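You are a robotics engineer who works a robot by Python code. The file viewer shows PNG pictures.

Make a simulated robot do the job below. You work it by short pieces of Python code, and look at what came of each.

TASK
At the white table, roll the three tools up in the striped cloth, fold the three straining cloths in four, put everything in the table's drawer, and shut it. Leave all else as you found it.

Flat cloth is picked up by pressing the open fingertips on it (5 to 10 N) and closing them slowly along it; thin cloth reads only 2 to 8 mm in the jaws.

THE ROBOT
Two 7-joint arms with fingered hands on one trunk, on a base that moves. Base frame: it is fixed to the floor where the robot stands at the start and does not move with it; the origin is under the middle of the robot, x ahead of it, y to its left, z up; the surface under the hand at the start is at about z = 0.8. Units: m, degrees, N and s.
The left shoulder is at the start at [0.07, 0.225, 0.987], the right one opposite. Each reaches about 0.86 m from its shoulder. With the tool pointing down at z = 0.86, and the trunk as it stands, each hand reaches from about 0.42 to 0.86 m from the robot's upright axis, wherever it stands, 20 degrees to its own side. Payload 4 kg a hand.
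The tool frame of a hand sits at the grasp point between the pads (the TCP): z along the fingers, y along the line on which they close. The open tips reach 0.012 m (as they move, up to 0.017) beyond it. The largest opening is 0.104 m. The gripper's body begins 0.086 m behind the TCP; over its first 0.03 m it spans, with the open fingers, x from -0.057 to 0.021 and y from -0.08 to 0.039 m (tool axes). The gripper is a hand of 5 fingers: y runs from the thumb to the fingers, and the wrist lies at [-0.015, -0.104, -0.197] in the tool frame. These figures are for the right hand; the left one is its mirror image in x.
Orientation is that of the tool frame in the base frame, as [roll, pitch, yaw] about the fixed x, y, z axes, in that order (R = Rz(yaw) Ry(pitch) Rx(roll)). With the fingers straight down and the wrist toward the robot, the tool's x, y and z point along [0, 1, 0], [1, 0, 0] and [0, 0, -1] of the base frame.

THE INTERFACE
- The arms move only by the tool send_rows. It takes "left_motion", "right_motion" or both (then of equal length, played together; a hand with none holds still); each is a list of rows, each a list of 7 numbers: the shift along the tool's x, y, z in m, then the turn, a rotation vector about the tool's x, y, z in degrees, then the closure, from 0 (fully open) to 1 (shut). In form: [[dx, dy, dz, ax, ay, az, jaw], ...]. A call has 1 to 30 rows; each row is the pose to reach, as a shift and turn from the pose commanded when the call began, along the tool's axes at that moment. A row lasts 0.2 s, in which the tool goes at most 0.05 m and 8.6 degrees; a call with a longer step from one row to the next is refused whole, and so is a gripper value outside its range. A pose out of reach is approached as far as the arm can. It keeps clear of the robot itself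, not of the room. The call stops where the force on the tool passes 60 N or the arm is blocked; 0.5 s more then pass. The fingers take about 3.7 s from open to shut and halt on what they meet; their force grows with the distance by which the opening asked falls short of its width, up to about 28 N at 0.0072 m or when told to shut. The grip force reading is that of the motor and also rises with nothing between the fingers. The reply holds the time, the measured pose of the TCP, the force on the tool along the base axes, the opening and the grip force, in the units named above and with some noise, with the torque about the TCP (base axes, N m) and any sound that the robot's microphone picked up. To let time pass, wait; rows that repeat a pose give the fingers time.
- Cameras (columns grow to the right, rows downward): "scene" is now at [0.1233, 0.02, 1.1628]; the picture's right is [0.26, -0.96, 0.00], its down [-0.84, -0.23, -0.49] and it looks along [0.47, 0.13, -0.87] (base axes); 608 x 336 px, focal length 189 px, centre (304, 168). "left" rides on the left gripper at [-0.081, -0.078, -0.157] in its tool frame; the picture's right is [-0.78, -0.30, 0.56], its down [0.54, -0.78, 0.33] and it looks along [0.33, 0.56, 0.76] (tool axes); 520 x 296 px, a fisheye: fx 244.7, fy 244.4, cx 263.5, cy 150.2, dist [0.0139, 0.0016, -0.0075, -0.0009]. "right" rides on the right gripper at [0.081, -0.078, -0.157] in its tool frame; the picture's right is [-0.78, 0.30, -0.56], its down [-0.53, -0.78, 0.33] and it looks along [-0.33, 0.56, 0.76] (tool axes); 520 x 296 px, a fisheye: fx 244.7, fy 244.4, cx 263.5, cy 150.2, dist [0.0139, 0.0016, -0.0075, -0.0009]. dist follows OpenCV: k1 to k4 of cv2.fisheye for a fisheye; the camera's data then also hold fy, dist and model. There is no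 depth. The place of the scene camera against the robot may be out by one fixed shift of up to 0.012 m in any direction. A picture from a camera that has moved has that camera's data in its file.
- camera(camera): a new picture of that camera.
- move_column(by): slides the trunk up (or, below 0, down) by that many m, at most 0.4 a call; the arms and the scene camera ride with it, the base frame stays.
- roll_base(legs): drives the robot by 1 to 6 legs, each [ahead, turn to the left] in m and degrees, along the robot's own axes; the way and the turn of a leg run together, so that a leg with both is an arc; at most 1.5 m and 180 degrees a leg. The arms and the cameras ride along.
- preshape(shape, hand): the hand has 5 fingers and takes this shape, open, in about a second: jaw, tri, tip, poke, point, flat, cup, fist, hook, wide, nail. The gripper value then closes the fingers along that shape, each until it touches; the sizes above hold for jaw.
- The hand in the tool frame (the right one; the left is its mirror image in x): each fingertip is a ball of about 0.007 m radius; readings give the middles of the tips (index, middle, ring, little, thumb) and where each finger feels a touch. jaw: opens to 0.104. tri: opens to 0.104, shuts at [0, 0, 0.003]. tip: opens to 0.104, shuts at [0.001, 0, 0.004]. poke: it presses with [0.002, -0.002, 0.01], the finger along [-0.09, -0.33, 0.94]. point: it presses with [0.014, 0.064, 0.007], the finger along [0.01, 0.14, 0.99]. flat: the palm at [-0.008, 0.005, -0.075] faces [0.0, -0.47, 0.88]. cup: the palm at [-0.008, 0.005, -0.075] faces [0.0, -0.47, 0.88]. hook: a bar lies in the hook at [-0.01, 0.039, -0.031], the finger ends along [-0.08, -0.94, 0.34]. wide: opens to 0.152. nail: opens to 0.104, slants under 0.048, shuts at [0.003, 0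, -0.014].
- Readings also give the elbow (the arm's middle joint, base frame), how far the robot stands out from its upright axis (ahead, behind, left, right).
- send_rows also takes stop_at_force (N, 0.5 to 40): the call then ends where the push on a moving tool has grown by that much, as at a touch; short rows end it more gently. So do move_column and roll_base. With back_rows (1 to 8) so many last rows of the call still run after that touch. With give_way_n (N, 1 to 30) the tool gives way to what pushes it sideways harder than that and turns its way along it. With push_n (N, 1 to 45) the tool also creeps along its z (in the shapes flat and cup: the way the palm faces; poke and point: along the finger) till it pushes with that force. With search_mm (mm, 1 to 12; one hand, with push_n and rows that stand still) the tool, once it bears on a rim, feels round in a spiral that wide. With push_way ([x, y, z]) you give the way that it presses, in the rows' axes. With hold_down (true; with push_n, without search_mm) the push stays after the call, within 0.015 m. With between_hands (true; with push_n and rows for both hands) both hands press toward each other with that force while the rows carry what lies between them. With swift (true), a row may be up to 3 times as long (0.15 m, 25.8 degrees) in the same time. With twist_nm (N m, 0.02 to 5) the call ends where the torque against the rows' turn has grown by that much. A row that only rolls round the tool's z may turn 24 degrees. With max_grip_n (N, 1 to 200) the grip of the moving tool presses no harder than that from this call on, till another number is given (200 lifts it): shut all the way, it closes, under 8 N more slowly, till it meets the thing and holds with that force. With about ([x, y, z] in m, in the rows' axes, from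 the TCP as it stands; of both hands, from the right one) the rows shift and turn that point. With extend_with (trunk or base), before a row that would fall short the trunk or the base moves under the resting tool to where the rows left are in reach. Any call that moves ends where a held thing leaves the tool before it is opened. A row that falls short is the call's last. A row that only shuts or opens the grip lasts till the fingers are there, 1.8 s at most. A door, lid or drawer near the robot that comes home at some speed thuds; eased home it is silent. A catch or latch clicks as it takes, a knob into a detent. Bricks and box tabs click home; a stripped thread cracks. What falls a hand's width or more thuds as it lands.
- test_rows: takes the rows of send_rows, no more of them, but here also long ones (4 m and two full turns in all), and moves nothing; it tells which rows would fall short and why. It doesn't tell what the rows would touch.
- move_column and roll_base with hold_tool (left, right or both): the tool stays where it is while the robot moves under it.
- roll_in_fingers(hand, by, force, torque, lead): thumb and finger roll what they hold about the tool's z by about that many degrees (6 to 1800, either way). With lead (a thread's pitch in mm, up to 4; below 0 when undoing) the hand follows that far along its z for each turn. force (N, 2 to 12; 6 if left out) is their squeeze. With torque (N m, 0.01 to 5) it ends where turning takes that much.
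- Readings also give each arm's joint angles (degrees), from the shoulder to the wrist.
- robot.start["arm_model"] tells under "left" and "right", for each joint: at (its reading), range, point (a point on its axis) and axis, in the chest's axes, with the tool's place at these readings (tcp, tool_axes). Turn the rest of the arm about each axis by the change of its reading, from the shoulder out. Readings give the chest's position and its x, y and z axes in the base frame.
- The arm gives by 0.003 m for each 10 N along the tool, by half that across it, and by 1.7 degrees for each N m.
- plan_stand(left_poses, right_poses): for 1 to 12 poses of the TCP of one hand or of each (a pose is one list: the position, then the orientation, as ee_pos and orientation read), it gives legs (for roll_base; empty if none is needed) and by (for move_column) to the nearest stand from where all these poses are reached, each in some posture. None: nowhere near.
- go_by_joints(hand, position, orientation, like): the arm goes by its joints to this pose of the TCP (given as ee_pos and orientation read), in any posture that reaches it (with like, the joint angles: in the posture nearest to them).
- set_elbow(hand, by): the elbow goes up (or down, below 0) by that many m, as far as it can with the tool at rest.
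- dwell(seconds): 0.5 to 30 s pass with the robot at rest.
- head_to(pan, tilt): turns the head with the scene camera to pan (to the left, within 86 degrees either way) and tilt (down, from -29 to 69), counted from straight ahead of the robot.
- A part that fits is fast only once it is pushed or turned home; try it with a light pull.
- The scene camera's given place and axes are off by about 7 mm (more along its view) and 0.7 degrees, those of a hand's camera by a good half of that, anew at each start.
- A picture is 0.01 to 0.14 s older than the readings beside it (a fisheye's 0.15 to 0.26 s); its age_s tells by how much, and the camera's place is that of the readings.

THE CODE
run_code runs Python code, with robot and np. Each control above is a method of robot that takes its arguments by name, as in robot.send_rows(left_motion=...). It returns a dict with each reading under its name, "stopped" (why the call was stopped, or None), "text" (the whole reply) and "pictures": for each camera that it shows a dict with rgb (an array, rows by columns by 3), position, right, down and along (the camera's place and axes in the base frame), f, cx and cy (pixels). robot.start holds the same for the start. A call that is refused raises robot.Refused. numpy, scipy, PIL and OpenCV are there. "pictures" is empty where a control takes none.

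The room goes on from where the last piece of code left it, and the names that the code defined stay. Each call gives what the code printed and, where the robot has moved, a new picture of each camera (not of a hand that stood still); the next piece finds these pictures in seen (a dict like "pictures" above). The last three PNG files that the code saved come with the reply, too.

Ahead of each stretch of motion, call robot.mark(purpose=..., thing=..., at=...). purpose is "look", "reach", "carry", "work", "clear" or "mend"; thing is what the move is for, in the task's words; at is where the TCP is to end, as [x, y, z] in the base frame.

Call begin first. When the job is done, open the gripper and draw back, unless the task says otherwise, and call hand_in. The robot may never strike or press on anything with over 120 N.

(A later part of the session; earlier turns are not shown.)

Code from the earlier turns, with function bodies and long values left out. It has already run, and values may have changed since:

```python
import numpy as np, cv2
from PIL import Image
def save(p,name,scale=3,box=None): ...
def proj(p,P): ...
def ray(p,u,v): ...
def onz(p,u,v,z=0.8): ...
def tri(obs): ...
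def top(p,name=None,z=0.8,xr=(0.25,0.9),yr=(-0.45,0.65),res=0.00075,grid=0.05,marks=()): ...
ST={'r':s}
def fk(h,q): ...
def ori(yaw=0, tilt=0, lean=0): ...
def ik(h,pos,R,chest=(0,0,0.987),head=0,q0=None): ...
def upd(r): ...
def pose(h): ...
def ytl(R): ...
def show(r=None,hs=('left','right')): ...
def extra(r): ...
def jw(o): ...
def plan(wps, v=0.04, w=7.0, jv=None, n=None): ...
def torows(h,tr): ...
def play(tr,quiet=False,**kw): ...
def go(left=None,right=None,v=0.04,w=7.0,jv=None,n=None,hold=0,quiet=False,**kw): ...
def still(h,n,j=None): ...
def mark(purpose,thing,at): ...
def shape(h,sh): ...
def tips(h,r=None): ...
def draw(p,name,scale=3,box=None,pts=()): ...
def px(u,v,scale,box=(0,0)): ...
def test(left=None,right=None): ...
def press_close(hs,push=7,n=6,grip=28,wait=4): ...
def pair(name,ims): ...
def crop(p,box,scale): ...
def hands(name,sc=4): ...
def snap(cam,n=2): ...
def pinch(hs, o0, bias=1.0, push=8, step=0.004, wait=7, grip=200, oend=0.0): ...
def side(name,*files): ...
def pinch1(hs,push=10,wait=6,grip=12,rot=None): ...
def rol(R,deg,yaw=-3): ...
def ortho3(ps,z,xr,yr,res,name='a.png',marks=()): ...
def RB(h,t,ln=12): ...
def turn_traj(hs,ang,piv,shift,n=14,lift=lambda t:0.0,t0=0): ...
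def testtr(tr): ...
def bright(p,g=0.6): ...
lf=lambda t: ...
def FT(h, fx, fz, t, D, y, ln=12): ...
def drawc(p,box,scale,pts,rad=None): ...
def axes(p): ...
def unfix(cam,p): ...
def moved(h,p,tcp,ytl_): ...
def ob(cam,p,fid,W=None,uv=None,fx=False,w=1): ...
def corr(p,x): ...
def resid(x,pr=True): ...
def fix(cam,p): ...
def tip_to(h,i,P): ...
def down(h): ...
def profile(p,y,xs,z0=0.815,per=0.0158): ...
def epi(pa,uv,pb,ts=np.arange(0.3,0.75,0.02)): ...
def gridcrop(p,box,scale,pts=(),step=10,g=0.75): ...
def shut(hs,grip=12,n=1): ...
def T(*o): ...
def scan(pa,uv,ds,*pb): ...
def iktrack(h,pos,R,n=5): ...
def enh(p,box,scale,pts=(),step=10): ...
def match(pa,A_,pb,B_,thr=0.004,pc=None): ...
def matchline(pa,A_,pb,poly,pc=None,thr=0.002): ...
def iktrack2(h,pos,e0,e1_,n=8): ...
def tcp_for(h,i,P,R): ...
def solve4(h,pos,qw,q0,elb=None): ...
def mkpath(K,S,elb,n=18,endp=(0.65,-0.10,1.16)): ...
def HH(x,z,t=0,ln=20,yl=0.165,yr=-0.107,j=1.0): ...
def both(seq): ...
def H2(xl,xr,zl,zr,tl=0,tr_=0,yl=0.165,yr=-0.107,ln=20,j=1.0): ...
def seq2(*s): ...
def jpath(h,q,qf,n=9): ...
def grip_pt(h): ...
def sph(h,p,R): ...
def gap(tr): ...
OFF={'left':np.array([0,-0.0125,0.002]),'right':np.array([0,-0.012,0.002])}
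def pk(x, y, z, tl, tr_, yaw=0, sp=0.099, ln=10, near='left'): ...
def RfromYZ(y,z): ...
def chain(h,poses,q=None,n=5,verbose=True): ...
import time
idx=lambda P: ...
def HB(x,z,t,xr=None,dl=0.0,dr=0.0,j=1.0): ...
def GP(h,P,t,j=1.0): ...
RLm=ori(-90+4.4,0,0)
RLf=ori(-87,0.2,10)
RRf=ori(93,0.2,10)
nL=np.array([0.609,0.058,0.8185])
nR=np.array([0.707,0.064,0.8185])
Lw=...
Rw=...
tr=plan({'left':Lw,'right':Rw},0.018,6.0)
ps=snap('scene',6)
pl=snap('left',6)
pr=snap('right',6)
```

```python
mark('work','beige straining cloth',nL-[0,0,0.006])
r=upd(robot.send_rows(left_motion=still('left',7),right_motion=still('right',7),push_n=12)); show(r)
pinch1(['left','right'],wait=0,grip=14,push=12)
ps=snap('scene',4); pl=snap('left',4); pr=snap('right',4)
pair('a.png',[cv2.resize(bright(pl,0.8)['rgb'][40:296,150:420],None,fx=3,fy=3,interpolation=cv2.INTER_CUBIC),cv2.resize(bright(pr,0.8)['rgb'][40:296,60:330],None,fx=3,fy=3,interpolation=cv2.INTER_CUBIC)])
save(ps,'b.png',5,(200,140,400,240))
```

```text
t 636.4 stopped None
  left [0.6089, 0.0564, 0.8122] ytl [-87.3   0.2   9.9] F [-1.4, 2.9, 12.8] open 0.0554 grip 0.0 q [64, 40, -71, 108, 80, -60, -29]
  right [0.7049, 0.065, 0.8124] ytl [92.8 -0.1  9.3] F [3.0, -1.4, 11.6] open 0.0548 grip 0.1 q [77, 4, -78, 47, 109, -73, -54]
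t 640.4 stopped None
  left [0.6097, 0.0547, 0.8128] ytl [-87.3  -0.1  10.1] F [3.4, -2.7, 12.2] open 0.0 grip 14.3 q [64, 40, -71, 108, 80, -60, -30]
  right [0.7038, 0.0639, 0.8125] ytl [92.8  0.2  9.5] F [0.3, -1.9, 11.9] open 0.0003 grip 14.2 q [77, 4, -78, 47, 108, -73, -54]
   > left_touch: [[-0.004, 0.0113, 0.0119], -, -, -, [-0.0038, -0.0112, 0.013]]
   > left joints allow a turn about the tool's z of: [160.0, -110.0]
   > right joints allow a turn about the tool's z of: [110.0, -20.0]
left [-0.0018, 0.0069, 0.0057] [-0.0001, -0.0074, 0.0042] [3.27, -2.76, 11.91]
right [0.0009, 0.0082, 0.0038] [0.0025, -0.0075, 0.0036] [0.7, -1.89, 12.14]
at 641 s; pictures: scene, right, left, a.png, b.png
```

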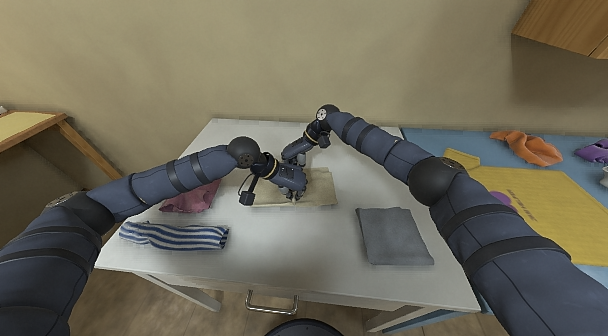

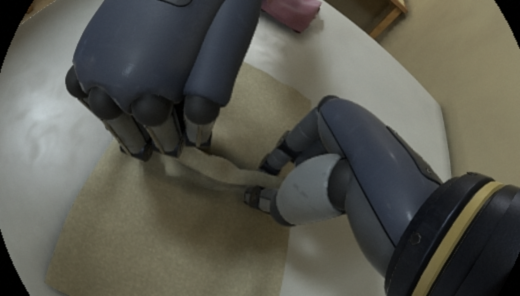

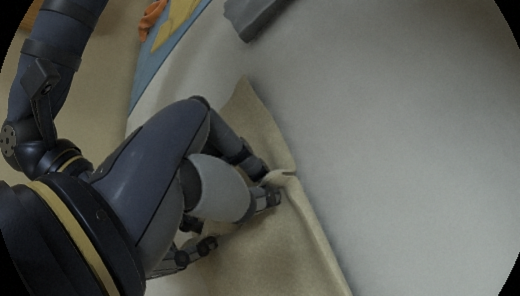

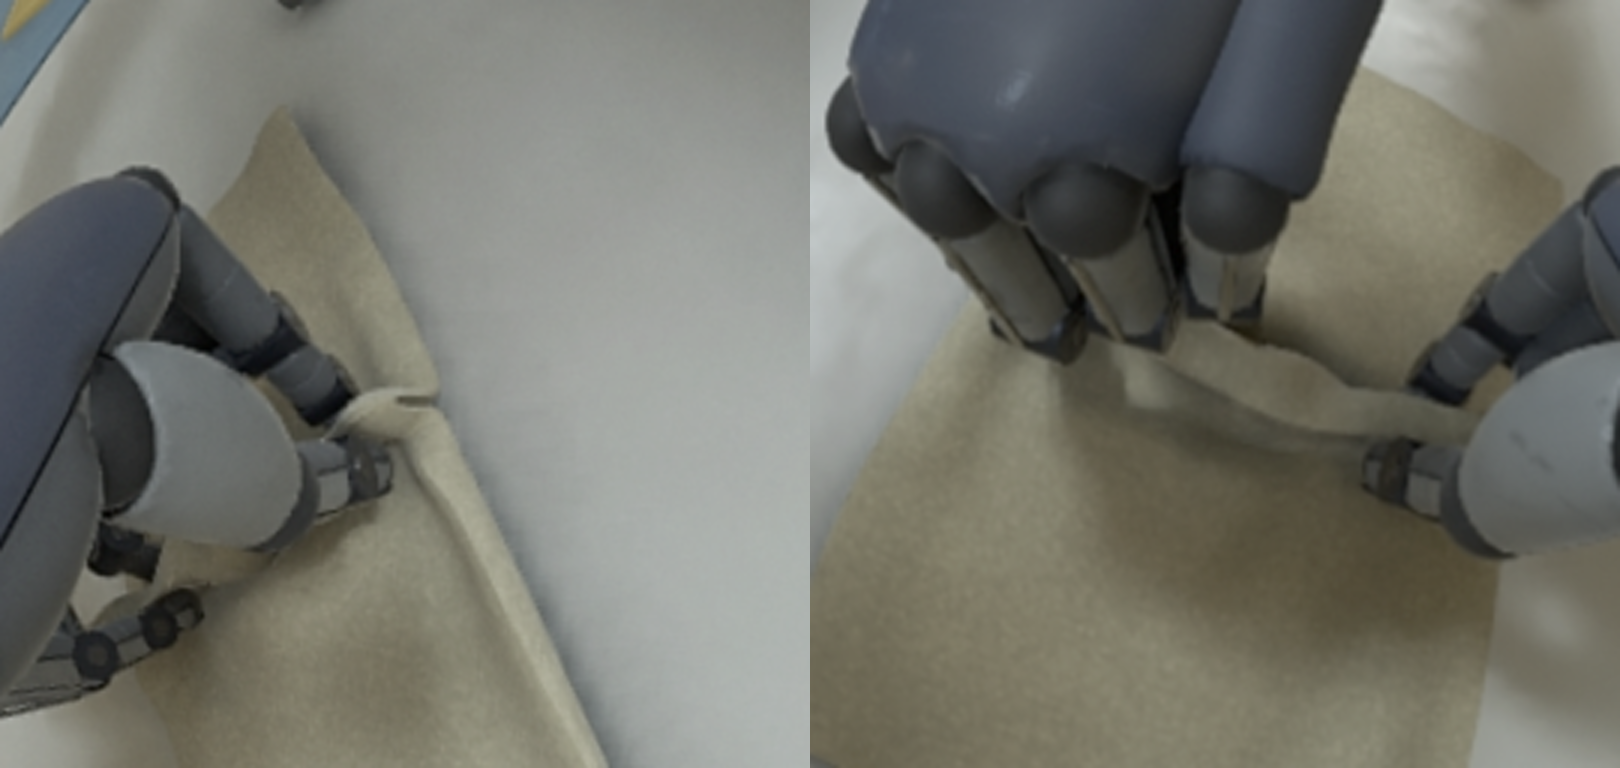

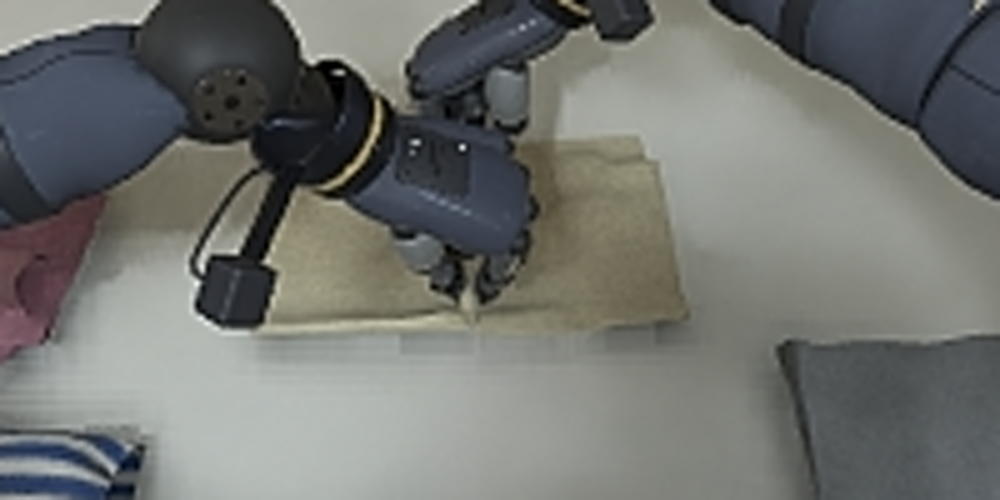

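```python
for h in ('left','right'):
    ft=np.array(ST['r'][h+'_fingertips']); OFF[h]=(ft[0]+ft[4])/2
pa=pose('left')[0]+pose('left')[1].apply(OFF['left']); pb=pose('right')[0]+pose('right')[1].apply(OFF['right'])
print(pa,pb,np.linalg.norm(pb-pa),OFF)
SP=float(np.linalg.norm(pb-pa))+0.003
mark('work','beige straining cloth',(0.607,0.055,0.99))
tr=plan(seq2(pk(pa[0]-0.001,pa[1],0.85,0,0,yaw=5,sp=SP),pk(pa[0]-0.002,pa[1],0.985,0,0,yaw=3,sp=SP)),0.014,5.0)
testtr(tr); print(gap(tr).min())
```

```text
[0.61  0.055 0.808] [0.701 0.064 0.809] 0.09234547959473821 {'left': array([-0.001, -0.   ,  0.005]), 'right': array([0.002, 0.   , 0.004])}
  every row is in reach
0.038
at 641 s; pictures: scene
```

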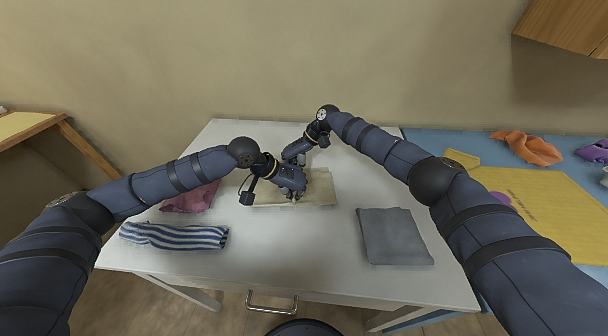

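```python
play(tr)
time.sleep(1)
ps=snap('scene',8); pl=snap('left',4); pr=snap('right',4)
psH0=ps
pair('a.png',[cv2.resize(bright(pl,0.8)['rgb'][40:296,150:420],None,fx=3,fy=3,interpolation=cv2.INTER_CUBIC),cv2.resize(bright(pr,0.8)['rgb'][40:296,60:330],None,fx=3,fy=3,interpolation=cv2.INTER_CUBIC)])
save(ps,'b.png',2)
Image.fromarray(gridcrop(ps,(225,270,325,336),12)).save('c.png')
```

```text
t 644.7 stopped None
  left [0.6101, 0.0567, 0.9815] ytl [-86.8   0.6   9.4] F [0.1, 0.7, 0.2] open 0.0 grip 6.7 q [80, 37, -61, 107, 94, -77, -22]
  right [0.7061, 0.0599, 0.9814] ytl [93.5  0.1 10.3] F [0.1, 0.8, -2.0] open 0.0003 grip 13.5 q [91, 3, -72, 45, 112, -87, -46]
   > left joints allow a turn about the tool's z of: [160.0, -180.0]
   > right joints allow a turn about the tool's z of: [120.0, -10.0]
at 646 s; pictures: scene, right, left, a.png, b.png, c.png
```

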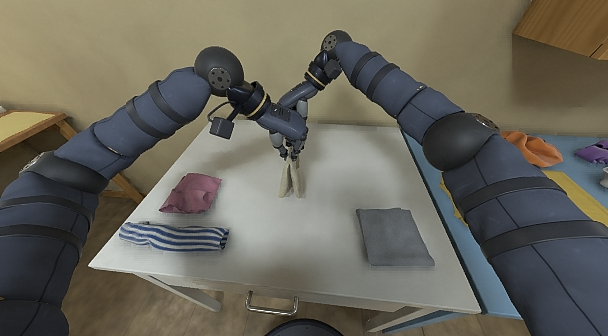

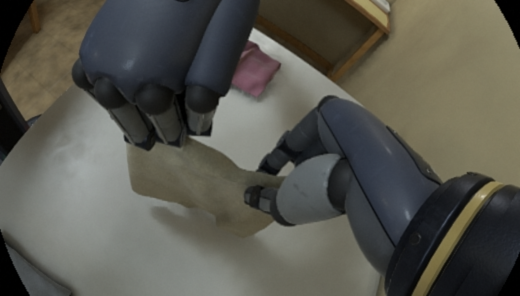

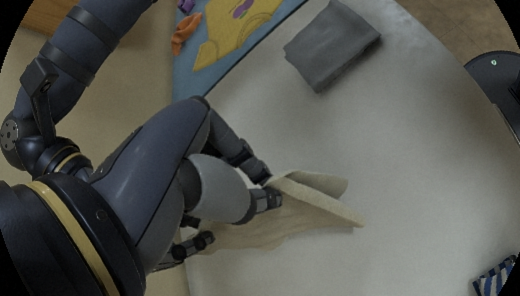

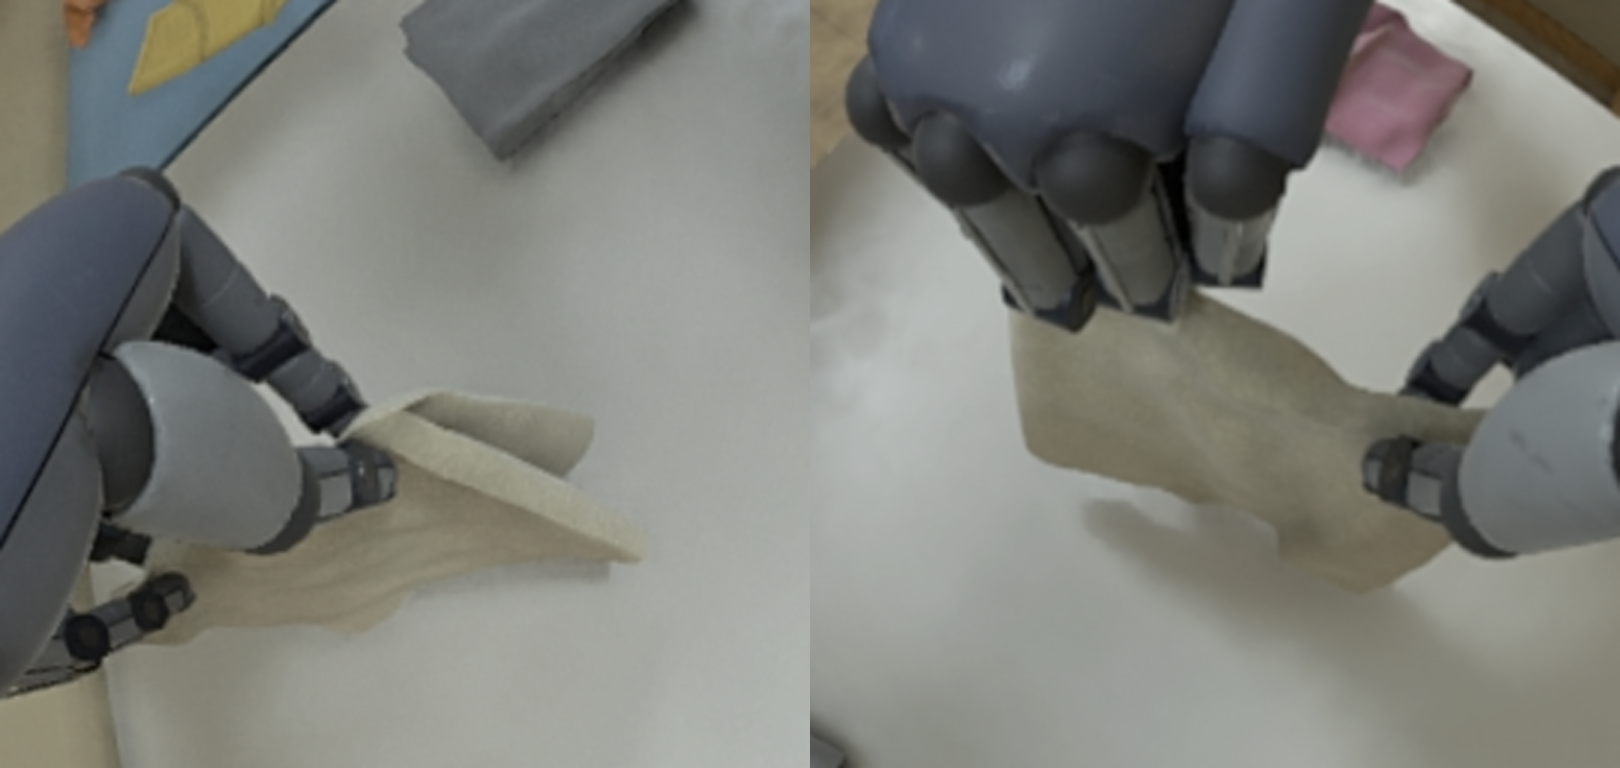

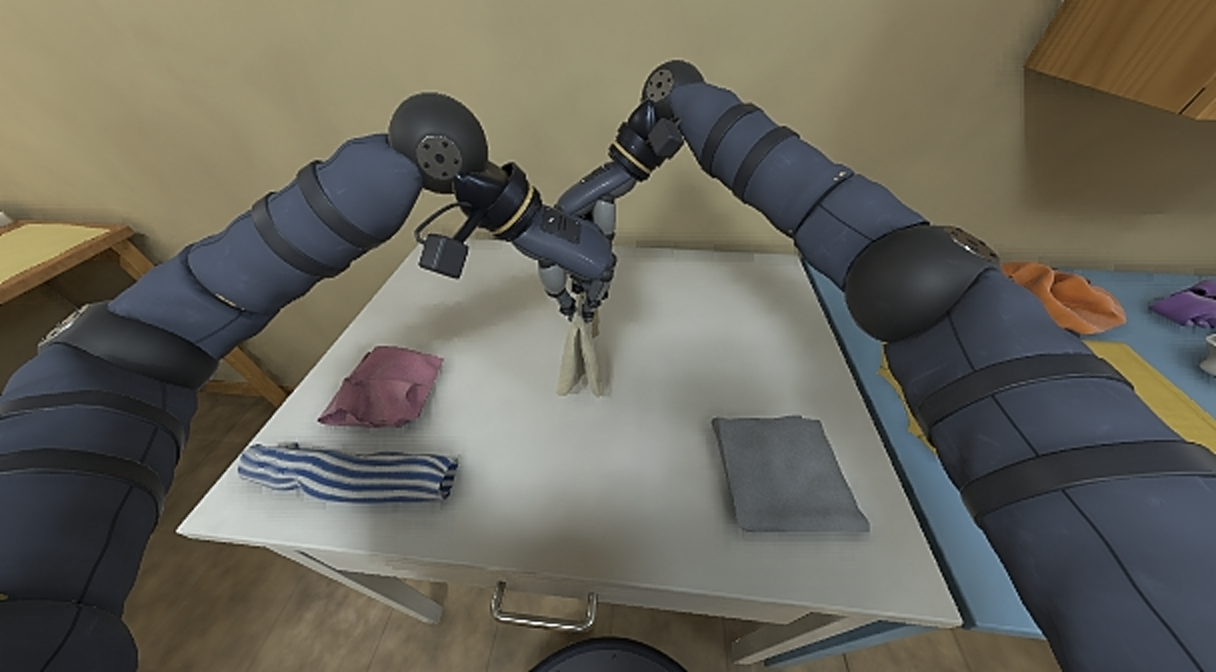

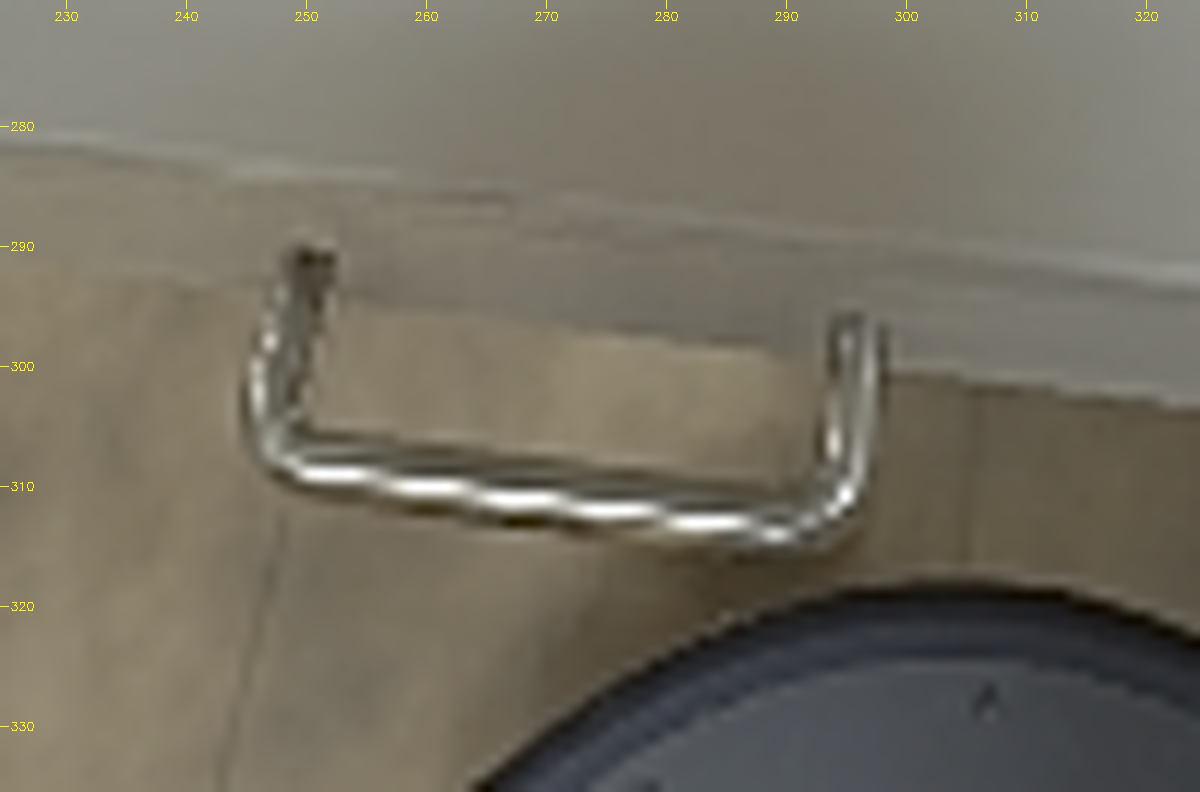

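```python
mark('carry','beige straining cloth',(0.39,0.057,0.9815))
r=upd(robot.roll_base(legs=[[-0.21,0]])); show(r); extra(r); print(r['robot x, y, heading'],r['chest position'])
ch=np.array(r['chest position'])
ps=snap('scene',8); psH1=ps
save(ps,'b.png',2)
x=0.374; y0=-0.118
S=[pk(x+0.005,y0+0.04,0.985,0,0,yaw=0,sp=SP),pk(x,y0,0.975,0,0,sp=SP),pk(x,y0+0.01,0.94,-5,3,sp=SP),pk(x,y0+0.075,0.872,-20,14,sp=SP),pk(x,y0+0.14,0.817,-32,24,sp=SP)]
tr=plan(seq2(*S),0.016,5.0); testtr(tr); print(gap(tr).min())
chain('left',[s[0][:2] for s in S]); chain('right',[s[1][:2] for s in S])
```

```text
t 647.8 stopped None
  left [0.4009, 0.0566, 0.9824] ytl [-86.8   0.6   9.8] F [1.6, 0.3, 0.6] open 0.0 grip 6.3 q [80, 37, -61, 107, 93, -77, -22]
  right [0.4972, 0.0599, 0.9818] ytl [93.5  0.1 10.3] F [1.0, 0.1, -0.8] open 0.0003 grip 13.9 q [91, 3, -72, 45, 112, -87, -46]
[-0.089, 0.0004, 0.4] [-0.0885, -0.0001, 1.0881]
  every row is in reach
0.041
[ 0.379 -0.078  0.99 ] [-90.   0.  10.] [ 85.  18. -66. 101.  86. -75. -11.] 0.0 0.0 elbow [0.3  0.31 1.07] wrist [0.36 0.03 1.19]
[ 0.374 -0.118  0.98 ] [-90.   0.  10.] [ 85.  12. -69.  98.  83. -73.  -9.] 0.0 0.0 elbow [0.31 0.27 1.07] wrist [ 0.35 -0.01  1.18]
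[ 0.374 -0.108  0.945] [-90.  -5.  10.] [ 79.  17. -69. 103.  79. -66. -10.] 0.0 0.0 elbow [0.3  0.3  1.03] wrist [0.35 0.01 1.13]
[ 0.374 -0.042  0.877] [-90. -20.  10.] [ 60.  35. -65. 112.  83. -48. -26.] 0.0 0.0 elbow [0.23 0.4  0.96] wrist [0.35 0.12 1.03]
[0.374 0.024 0.821] [-90. -32.  10.] [ 41.  45. -55. 109. 105. -40. -60.] 0.0 0.0 elbow [0.15 0.45 0.91] wrist [0.35 0.22 0.93]
[ 0.477 -0.078  0.988] [90.  0. 10.] [ 88.  27. -69.  68. 114. -89. -42.] 0.0 0.0 elbow [ 0.29 -0.36  1.09] wrist [ 0.53 -0.18  1.18]
[ 0.472 -0.118  0.978] [90.  0. 10.] [ 87.  32. -69.  71. 115. -90. -44.] 0.0 0.0 elbow [ 0.27 -0.38  1.08] wrist [ 0.52 -0.22  1.17]
[ 0.472 -0.108  0.943] [90.  3. 10.] [ 85.  31. -71.  72. 112. -88. -44.] 0.0 0.0 elbow [ 0.27 -0.38  1.07] wrist [ 0.52 -0.2   1.14]
[ 0.472 -0.043  0.875] [90. 14. 10.] [ 84.  19. -79.  68. 103. -84. -38.] 0.0 0.0 elbow [ 0.3  -0.31  1.06] wrist [ 0.52 -0.1   1.09]
[0.472 0.023 0.82 ] [90. 24. 10.] [ 83.   3. -86.  54.  97. -84. -35.] 0.0 0.0 elbow [ 0.31 -0.22  1.05] wrist [0.52 0.01 1.04]
at 650 s; pictures: scene, right, left, b.png
```

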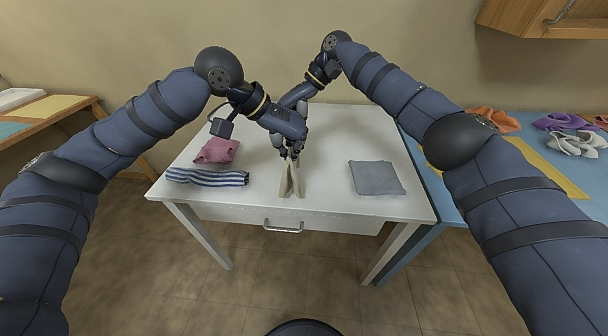

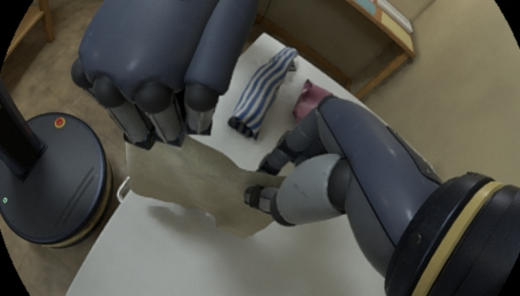

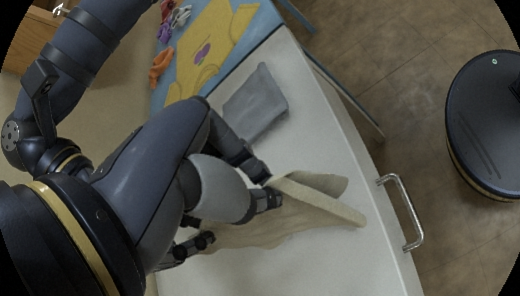

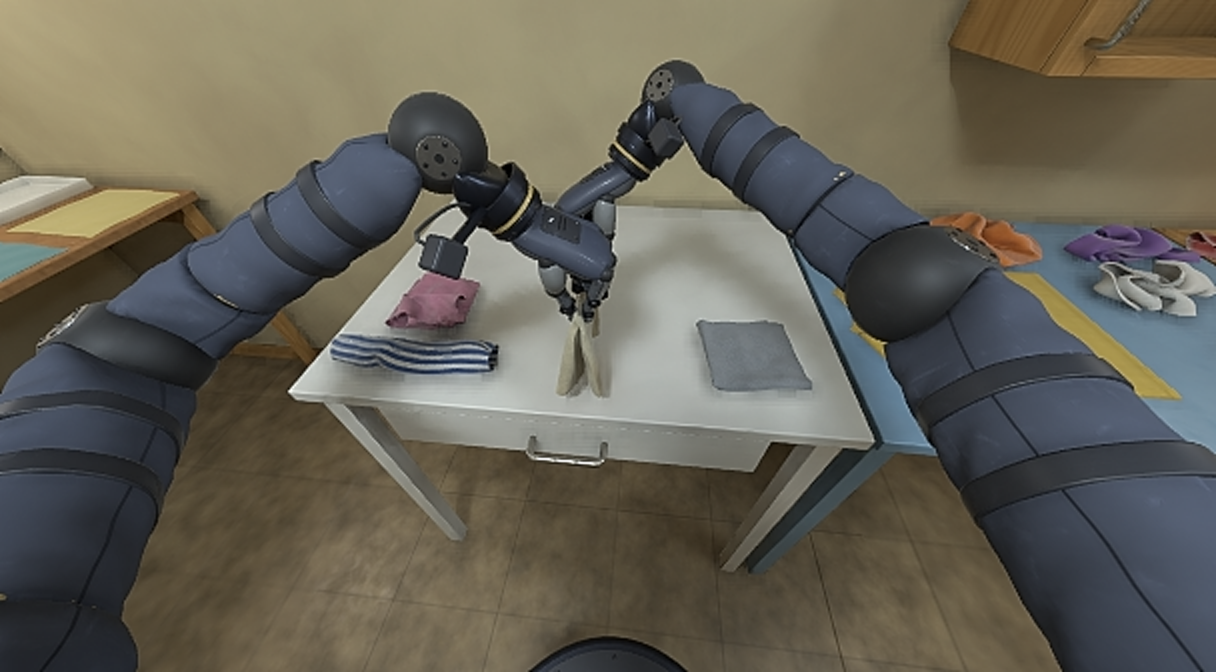

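```python
pl=snap('left',8); pr=snap('right',4); plH=pl
Image.fromarray(gridcrop(ps,(170,185,410,250),6)).save('a.png')
Image.fromarray(gridcrop(pl,(350,150,450,270),8)).save('b.png')
top(ps,'c.png',z=0.8005,xr=(0.3,0.75),yr=(-0.4,0.56),res=0.0007)
```

```text
at 650 s; pictures: a.png, b.png, c.png
```

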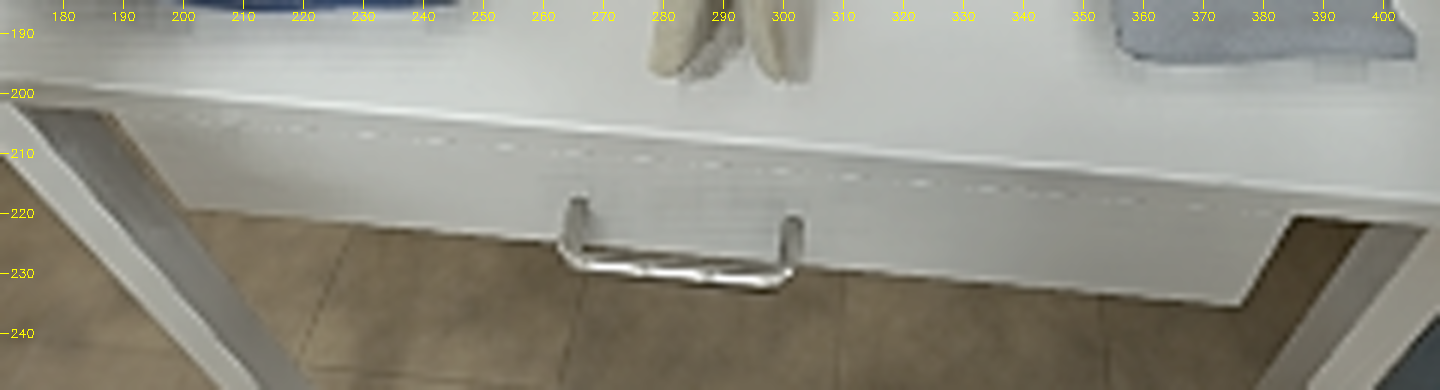

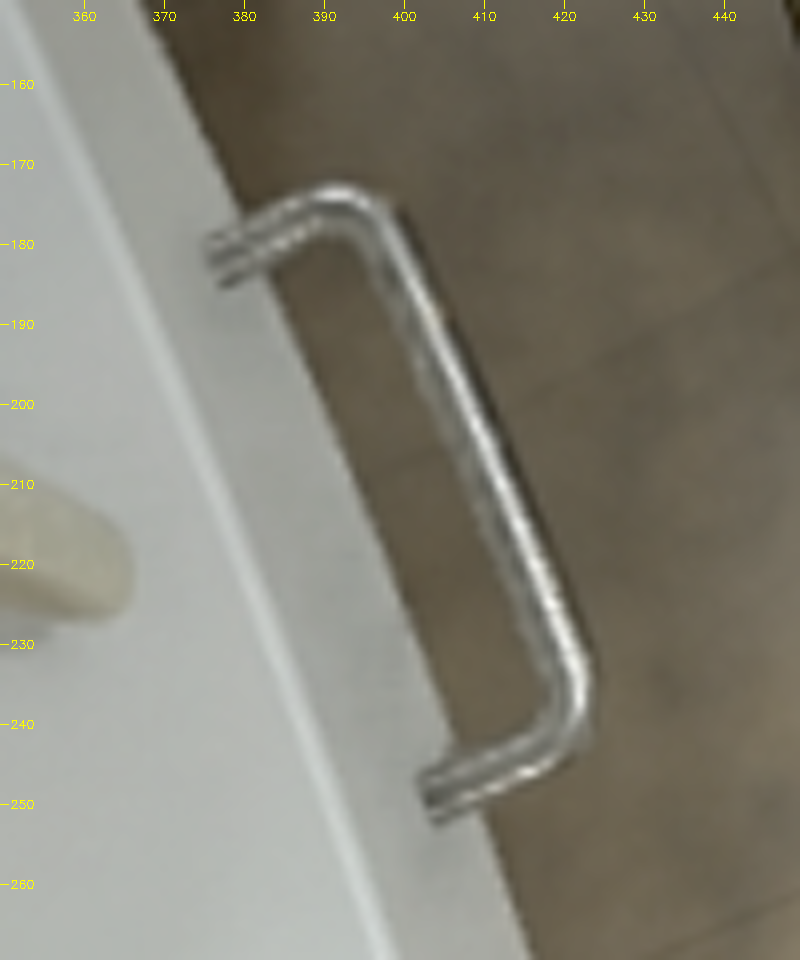

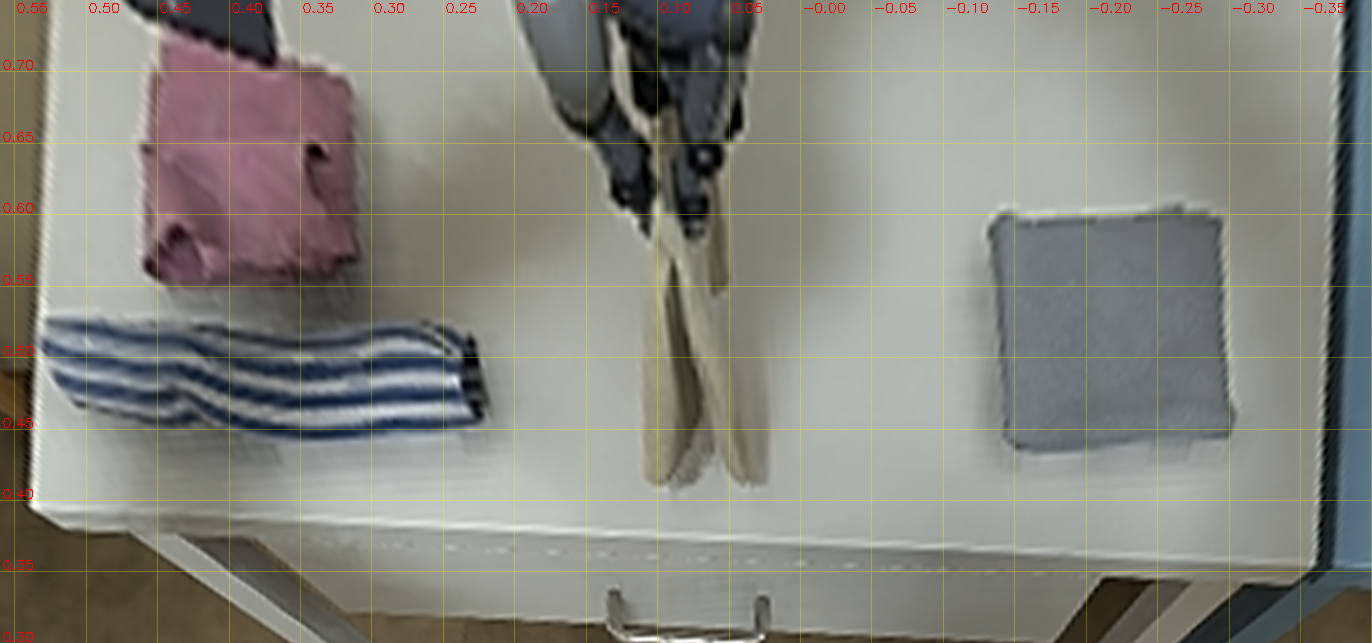

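```python
hl=T((psH0,250.3,291.3),(psH1,265.8,218.6),(plH,404,249)); hr=T((psH0,295.7,296.7),(psH1,301.7,221.6),(plH,377.5,182))
T((psH1,265.8,218.6),(plH,404,249)); T((psH1,301.7,221.6),(plH,377.5,182))
bl=T((psH0,245.8,308),(psH1,263.8,228),(plH,423.5,241.5)); br=T((psH0,295.2,314.3),(psH1,301.2,231.8),(plH,394,172.5))
T((psH1,263.8,228),(plH,423.5,241.5)); T((psH1,301.2,231.8),(plH,394,172.5))
def onplane(p,u,v,P0,nrm):
    d=ray(p,u,v); t=((np.array(P0)-p['position'])@nrm)/(d@nrm); return p['position']+t*d
nT=np.array([np.cos(np.radians(-2.7)),np.sin(np.radians(-2.7)),0])
for uv in [(200.5,219),(376,235.5),(385,220),(188,203)]: print(uv,onplane(psH1,*uv,(hl+hr)/2,nT).round(3))
for uv in [(360,165),(397,268)]: print('edge',onz(plH,*uv,0.8005).round(3))
```

```text
[0.379 0.151 0.719] [0.001 0.001 0.001] dist 0.637
[0.373 0.032 0.721] [0.001 0.002 0.001] dist 0.627
[0.38  0.152 0.719] [0. 0.] dist 0.638
[0.375 0.031 0.718] [0.001 0.001] dist 0.629
[0.345 0.153 0.718] [0.002 0.002 0.002] dist 0.654
[0.34  0.031 0.715] [0.003 0.001 0.002] dist 0.647
[0.347 0.154 0.714] [0.002 0.002] dist 0.656
[0.343 0.03  0.711] [0.001 0.001] dist 0.649
(200.5, 219) [0.391 0.4   0.674]
(376, 235.5) [ 0.361 -0.223  0.675]
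(385, 220) [ 0.361 -0.222  0.777]
(188, 203) [0.391 0.402 0.775]
edge [0.369 0.018 0.8  ]
edge [0.38  0.168 0.8  ]
at 650 s; pictures: none, as the robot has not moved
```

```python
x=0.362; y0=-0.112
S=[pk(x+0.008,y0+0.045,0.982,0,0,yaw=0,sp=SP),pk(x-0.003,y0,0.968,0,0,yaw=-2,sp=SP),pk(x-0.003,y0+0.012,0.935,-5,3,yaw=-2,sp=SP),pk(x,y0+0.078,0.868,-20,14,yaw=-2,sp=SP),pk(x+0.003,y0+0.142,0.817,-32,24,yaw=-2,sp=SP)]
tr=plan(seq2(*S),0.016,5.0); 
t=robot.test_rows(**{h+'_motion':torows(h,l) for h,l in tr.items()})['text']; print(t[:200],gap(tr).min())
def oktr(tr):
    t=robot.test_rows(**{h+'_motion':torows(h,l) for h,l in tr.items()})['text']
    ok='fall short' not in t
    if not ok: print(t)
    return ok
if oktr(tr):
    mark('work','beige straining cloth',S[-1][0][0])
    play(tr)
    ps=snap('scene',6); pl=snap('left',4); pr=snap('right',4)
    ortho3([pl,ps,pr],0.806,(0.30,0.62),(-0.22,0.14),0.0007,'b.png')
```

```text
every row is in reach
left fingertips at the last pose, as now bent (base frame): [[0.365, 0.026, 0.819], [0.366, 0.066, 0.87], [0.38, 0.072, 0.878], [0.392, 0.077, 0.882], [0.367, 0.038, 0.813]]
righ 0.041
t 656.7 stopped None
  left [0.3662, 0.0322, 0.8208] ytl [-91.9 -31.8   9.9] F [5.1, -2.3, 4.1] open 0.0 grip 6.5 q [40, 47, -55, 110, 108, -41, -63]
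  right [0.4639, 0.0277, 0.8196] ytl [87.7 23.8  9.6] F [-0.3, -0.9, 1.0] open 0.0 grip 13.8 q [83, 4, -86, 58, 96, -82, -30]
   > left joints allow a turn about the tool's z of: [160.0, -20.0]
   > right joints allow a turn about the tool's z of: [130.0, -30.0]
at 657 s; pictures: scene, right, left, b.png
```

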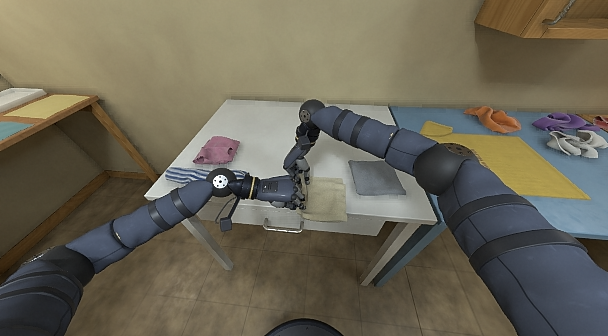

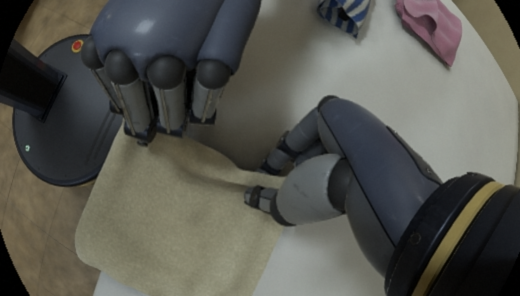

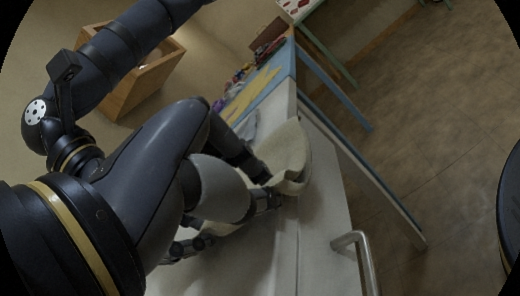

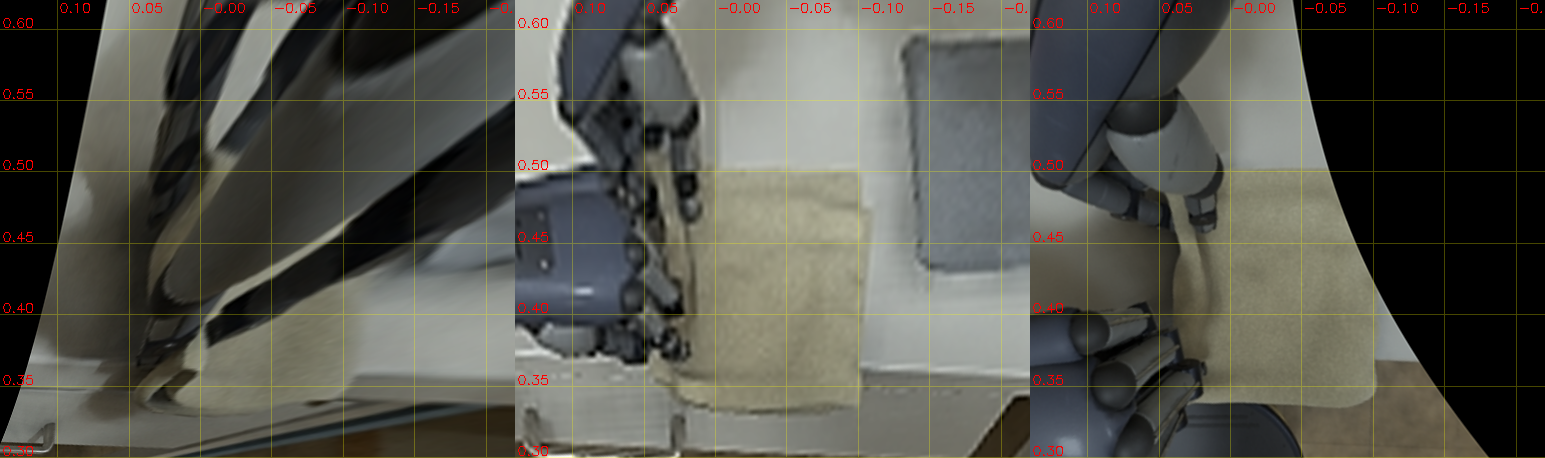

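```python
mark('clear','beige straining cloth',(0.36,0.13,0.89))
pL,RL=pose('left'); pR,RR=pose('right')
go(left=[(pL+[0,0.002,0.004],RL,jw(0.026))],right=[(pR+[0,0,0.008],RR,jw(0.026))],n=6,quiet=True)
Lw=[(pL+[0,0.028,0.010],RL,jw(0.028)),(pL+[0.0,0.055,0.03],RL,jw(0.03)),(np.array([0.37,0.14,0.90]),ori(-65,-30,0),jw(0.04))]
Rw=[(pR+[0,0.024,0.013],RR,jw(0.028)),(pR+[0.003,0.04,0.04],RR,jw(0.03)),(np.array([0.48,0.0,0.94]),ori(65,10,10),jw(0.04))]
tr=plan({'left':Lw,'right':Rw},0.016,6.0); print(gap(tr).min())
if oktr(tr): play(tr)
ps=snap('scene',6); pl=snap('left',4); pr=snap('right',4)
ortho3([pl,ps,pr],0.806,(0.30,0.62),(-0.22,0.14),0.0007,'b.png'); save(pr,'a.png',2)
```

```text
0.045
t 662.0 stopped None
  left [0.3695, 0.1413, 0.8994] ytl [-65.2 -30.3   0. ] F [-0.5, -0.9, 0.6] open 0.0383 grip 0.1 q [42, 70, -49, 123, 109, -32, -37]
  right [0.4796, 0.0003, 0.9396] ytl [64.9 10.1  9.6] F [0.7, 0.5, 0.9] open 0.0399 grip 0.1 q [89, 20, -77, 75, 98, -77, -7]
   > left joints allow a turn about the tool's z of: [180.0, -10.0]
   > right joints allow a turn about the tool's z of: [140.0, -60.0]
at 662 s; pictures: scene, right, left, b.png, a.png
```

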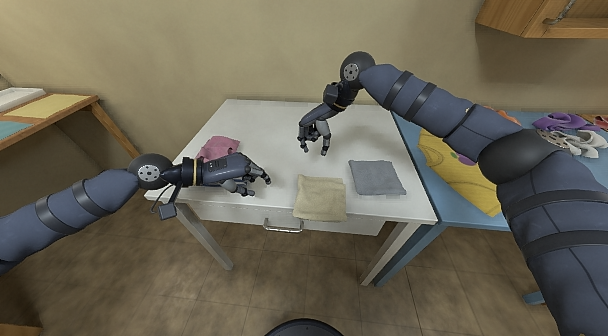

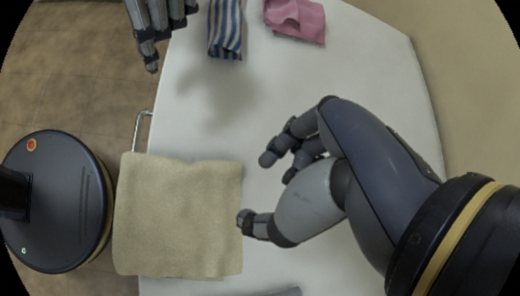

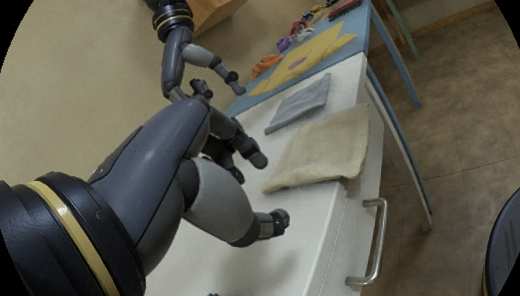

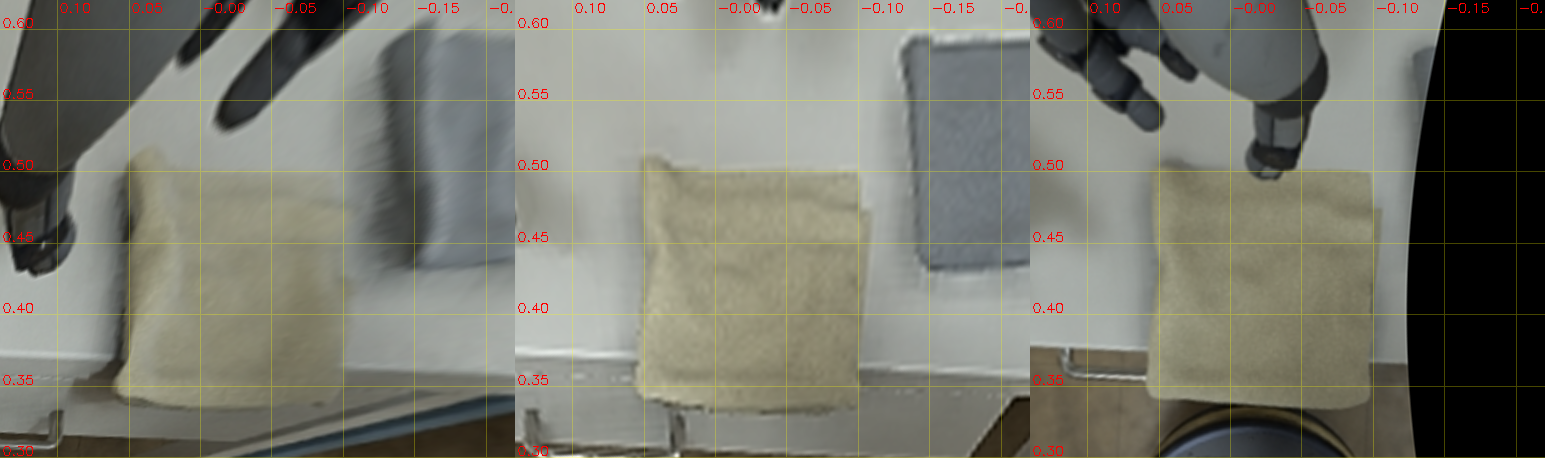

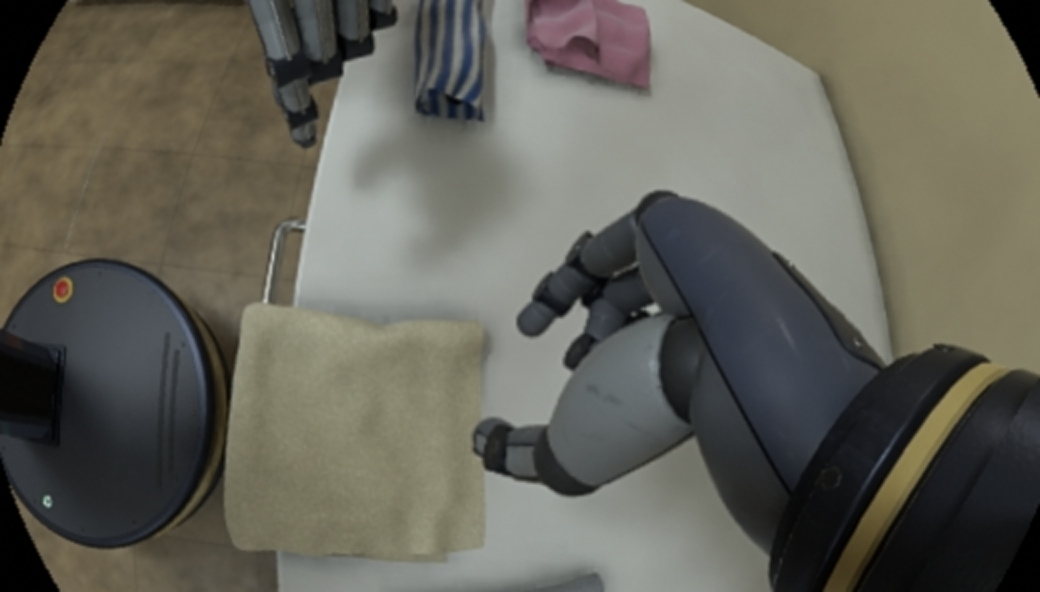

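```python
pr=snap('right',12); ps=snap('scene',12)
Image.fromarray(enh(pr,(195,0,340,70),9)).save('a.png')
Image.fromarray(enh(psH0,(150,165,235,222),14,step=5)).save('b.png')
Image.fromarray(enh(ps,(185,128,248,172),18,step=5)).save('c.png')
```

```text
at 662 s; pictures: a.png, b.png, c.png
```

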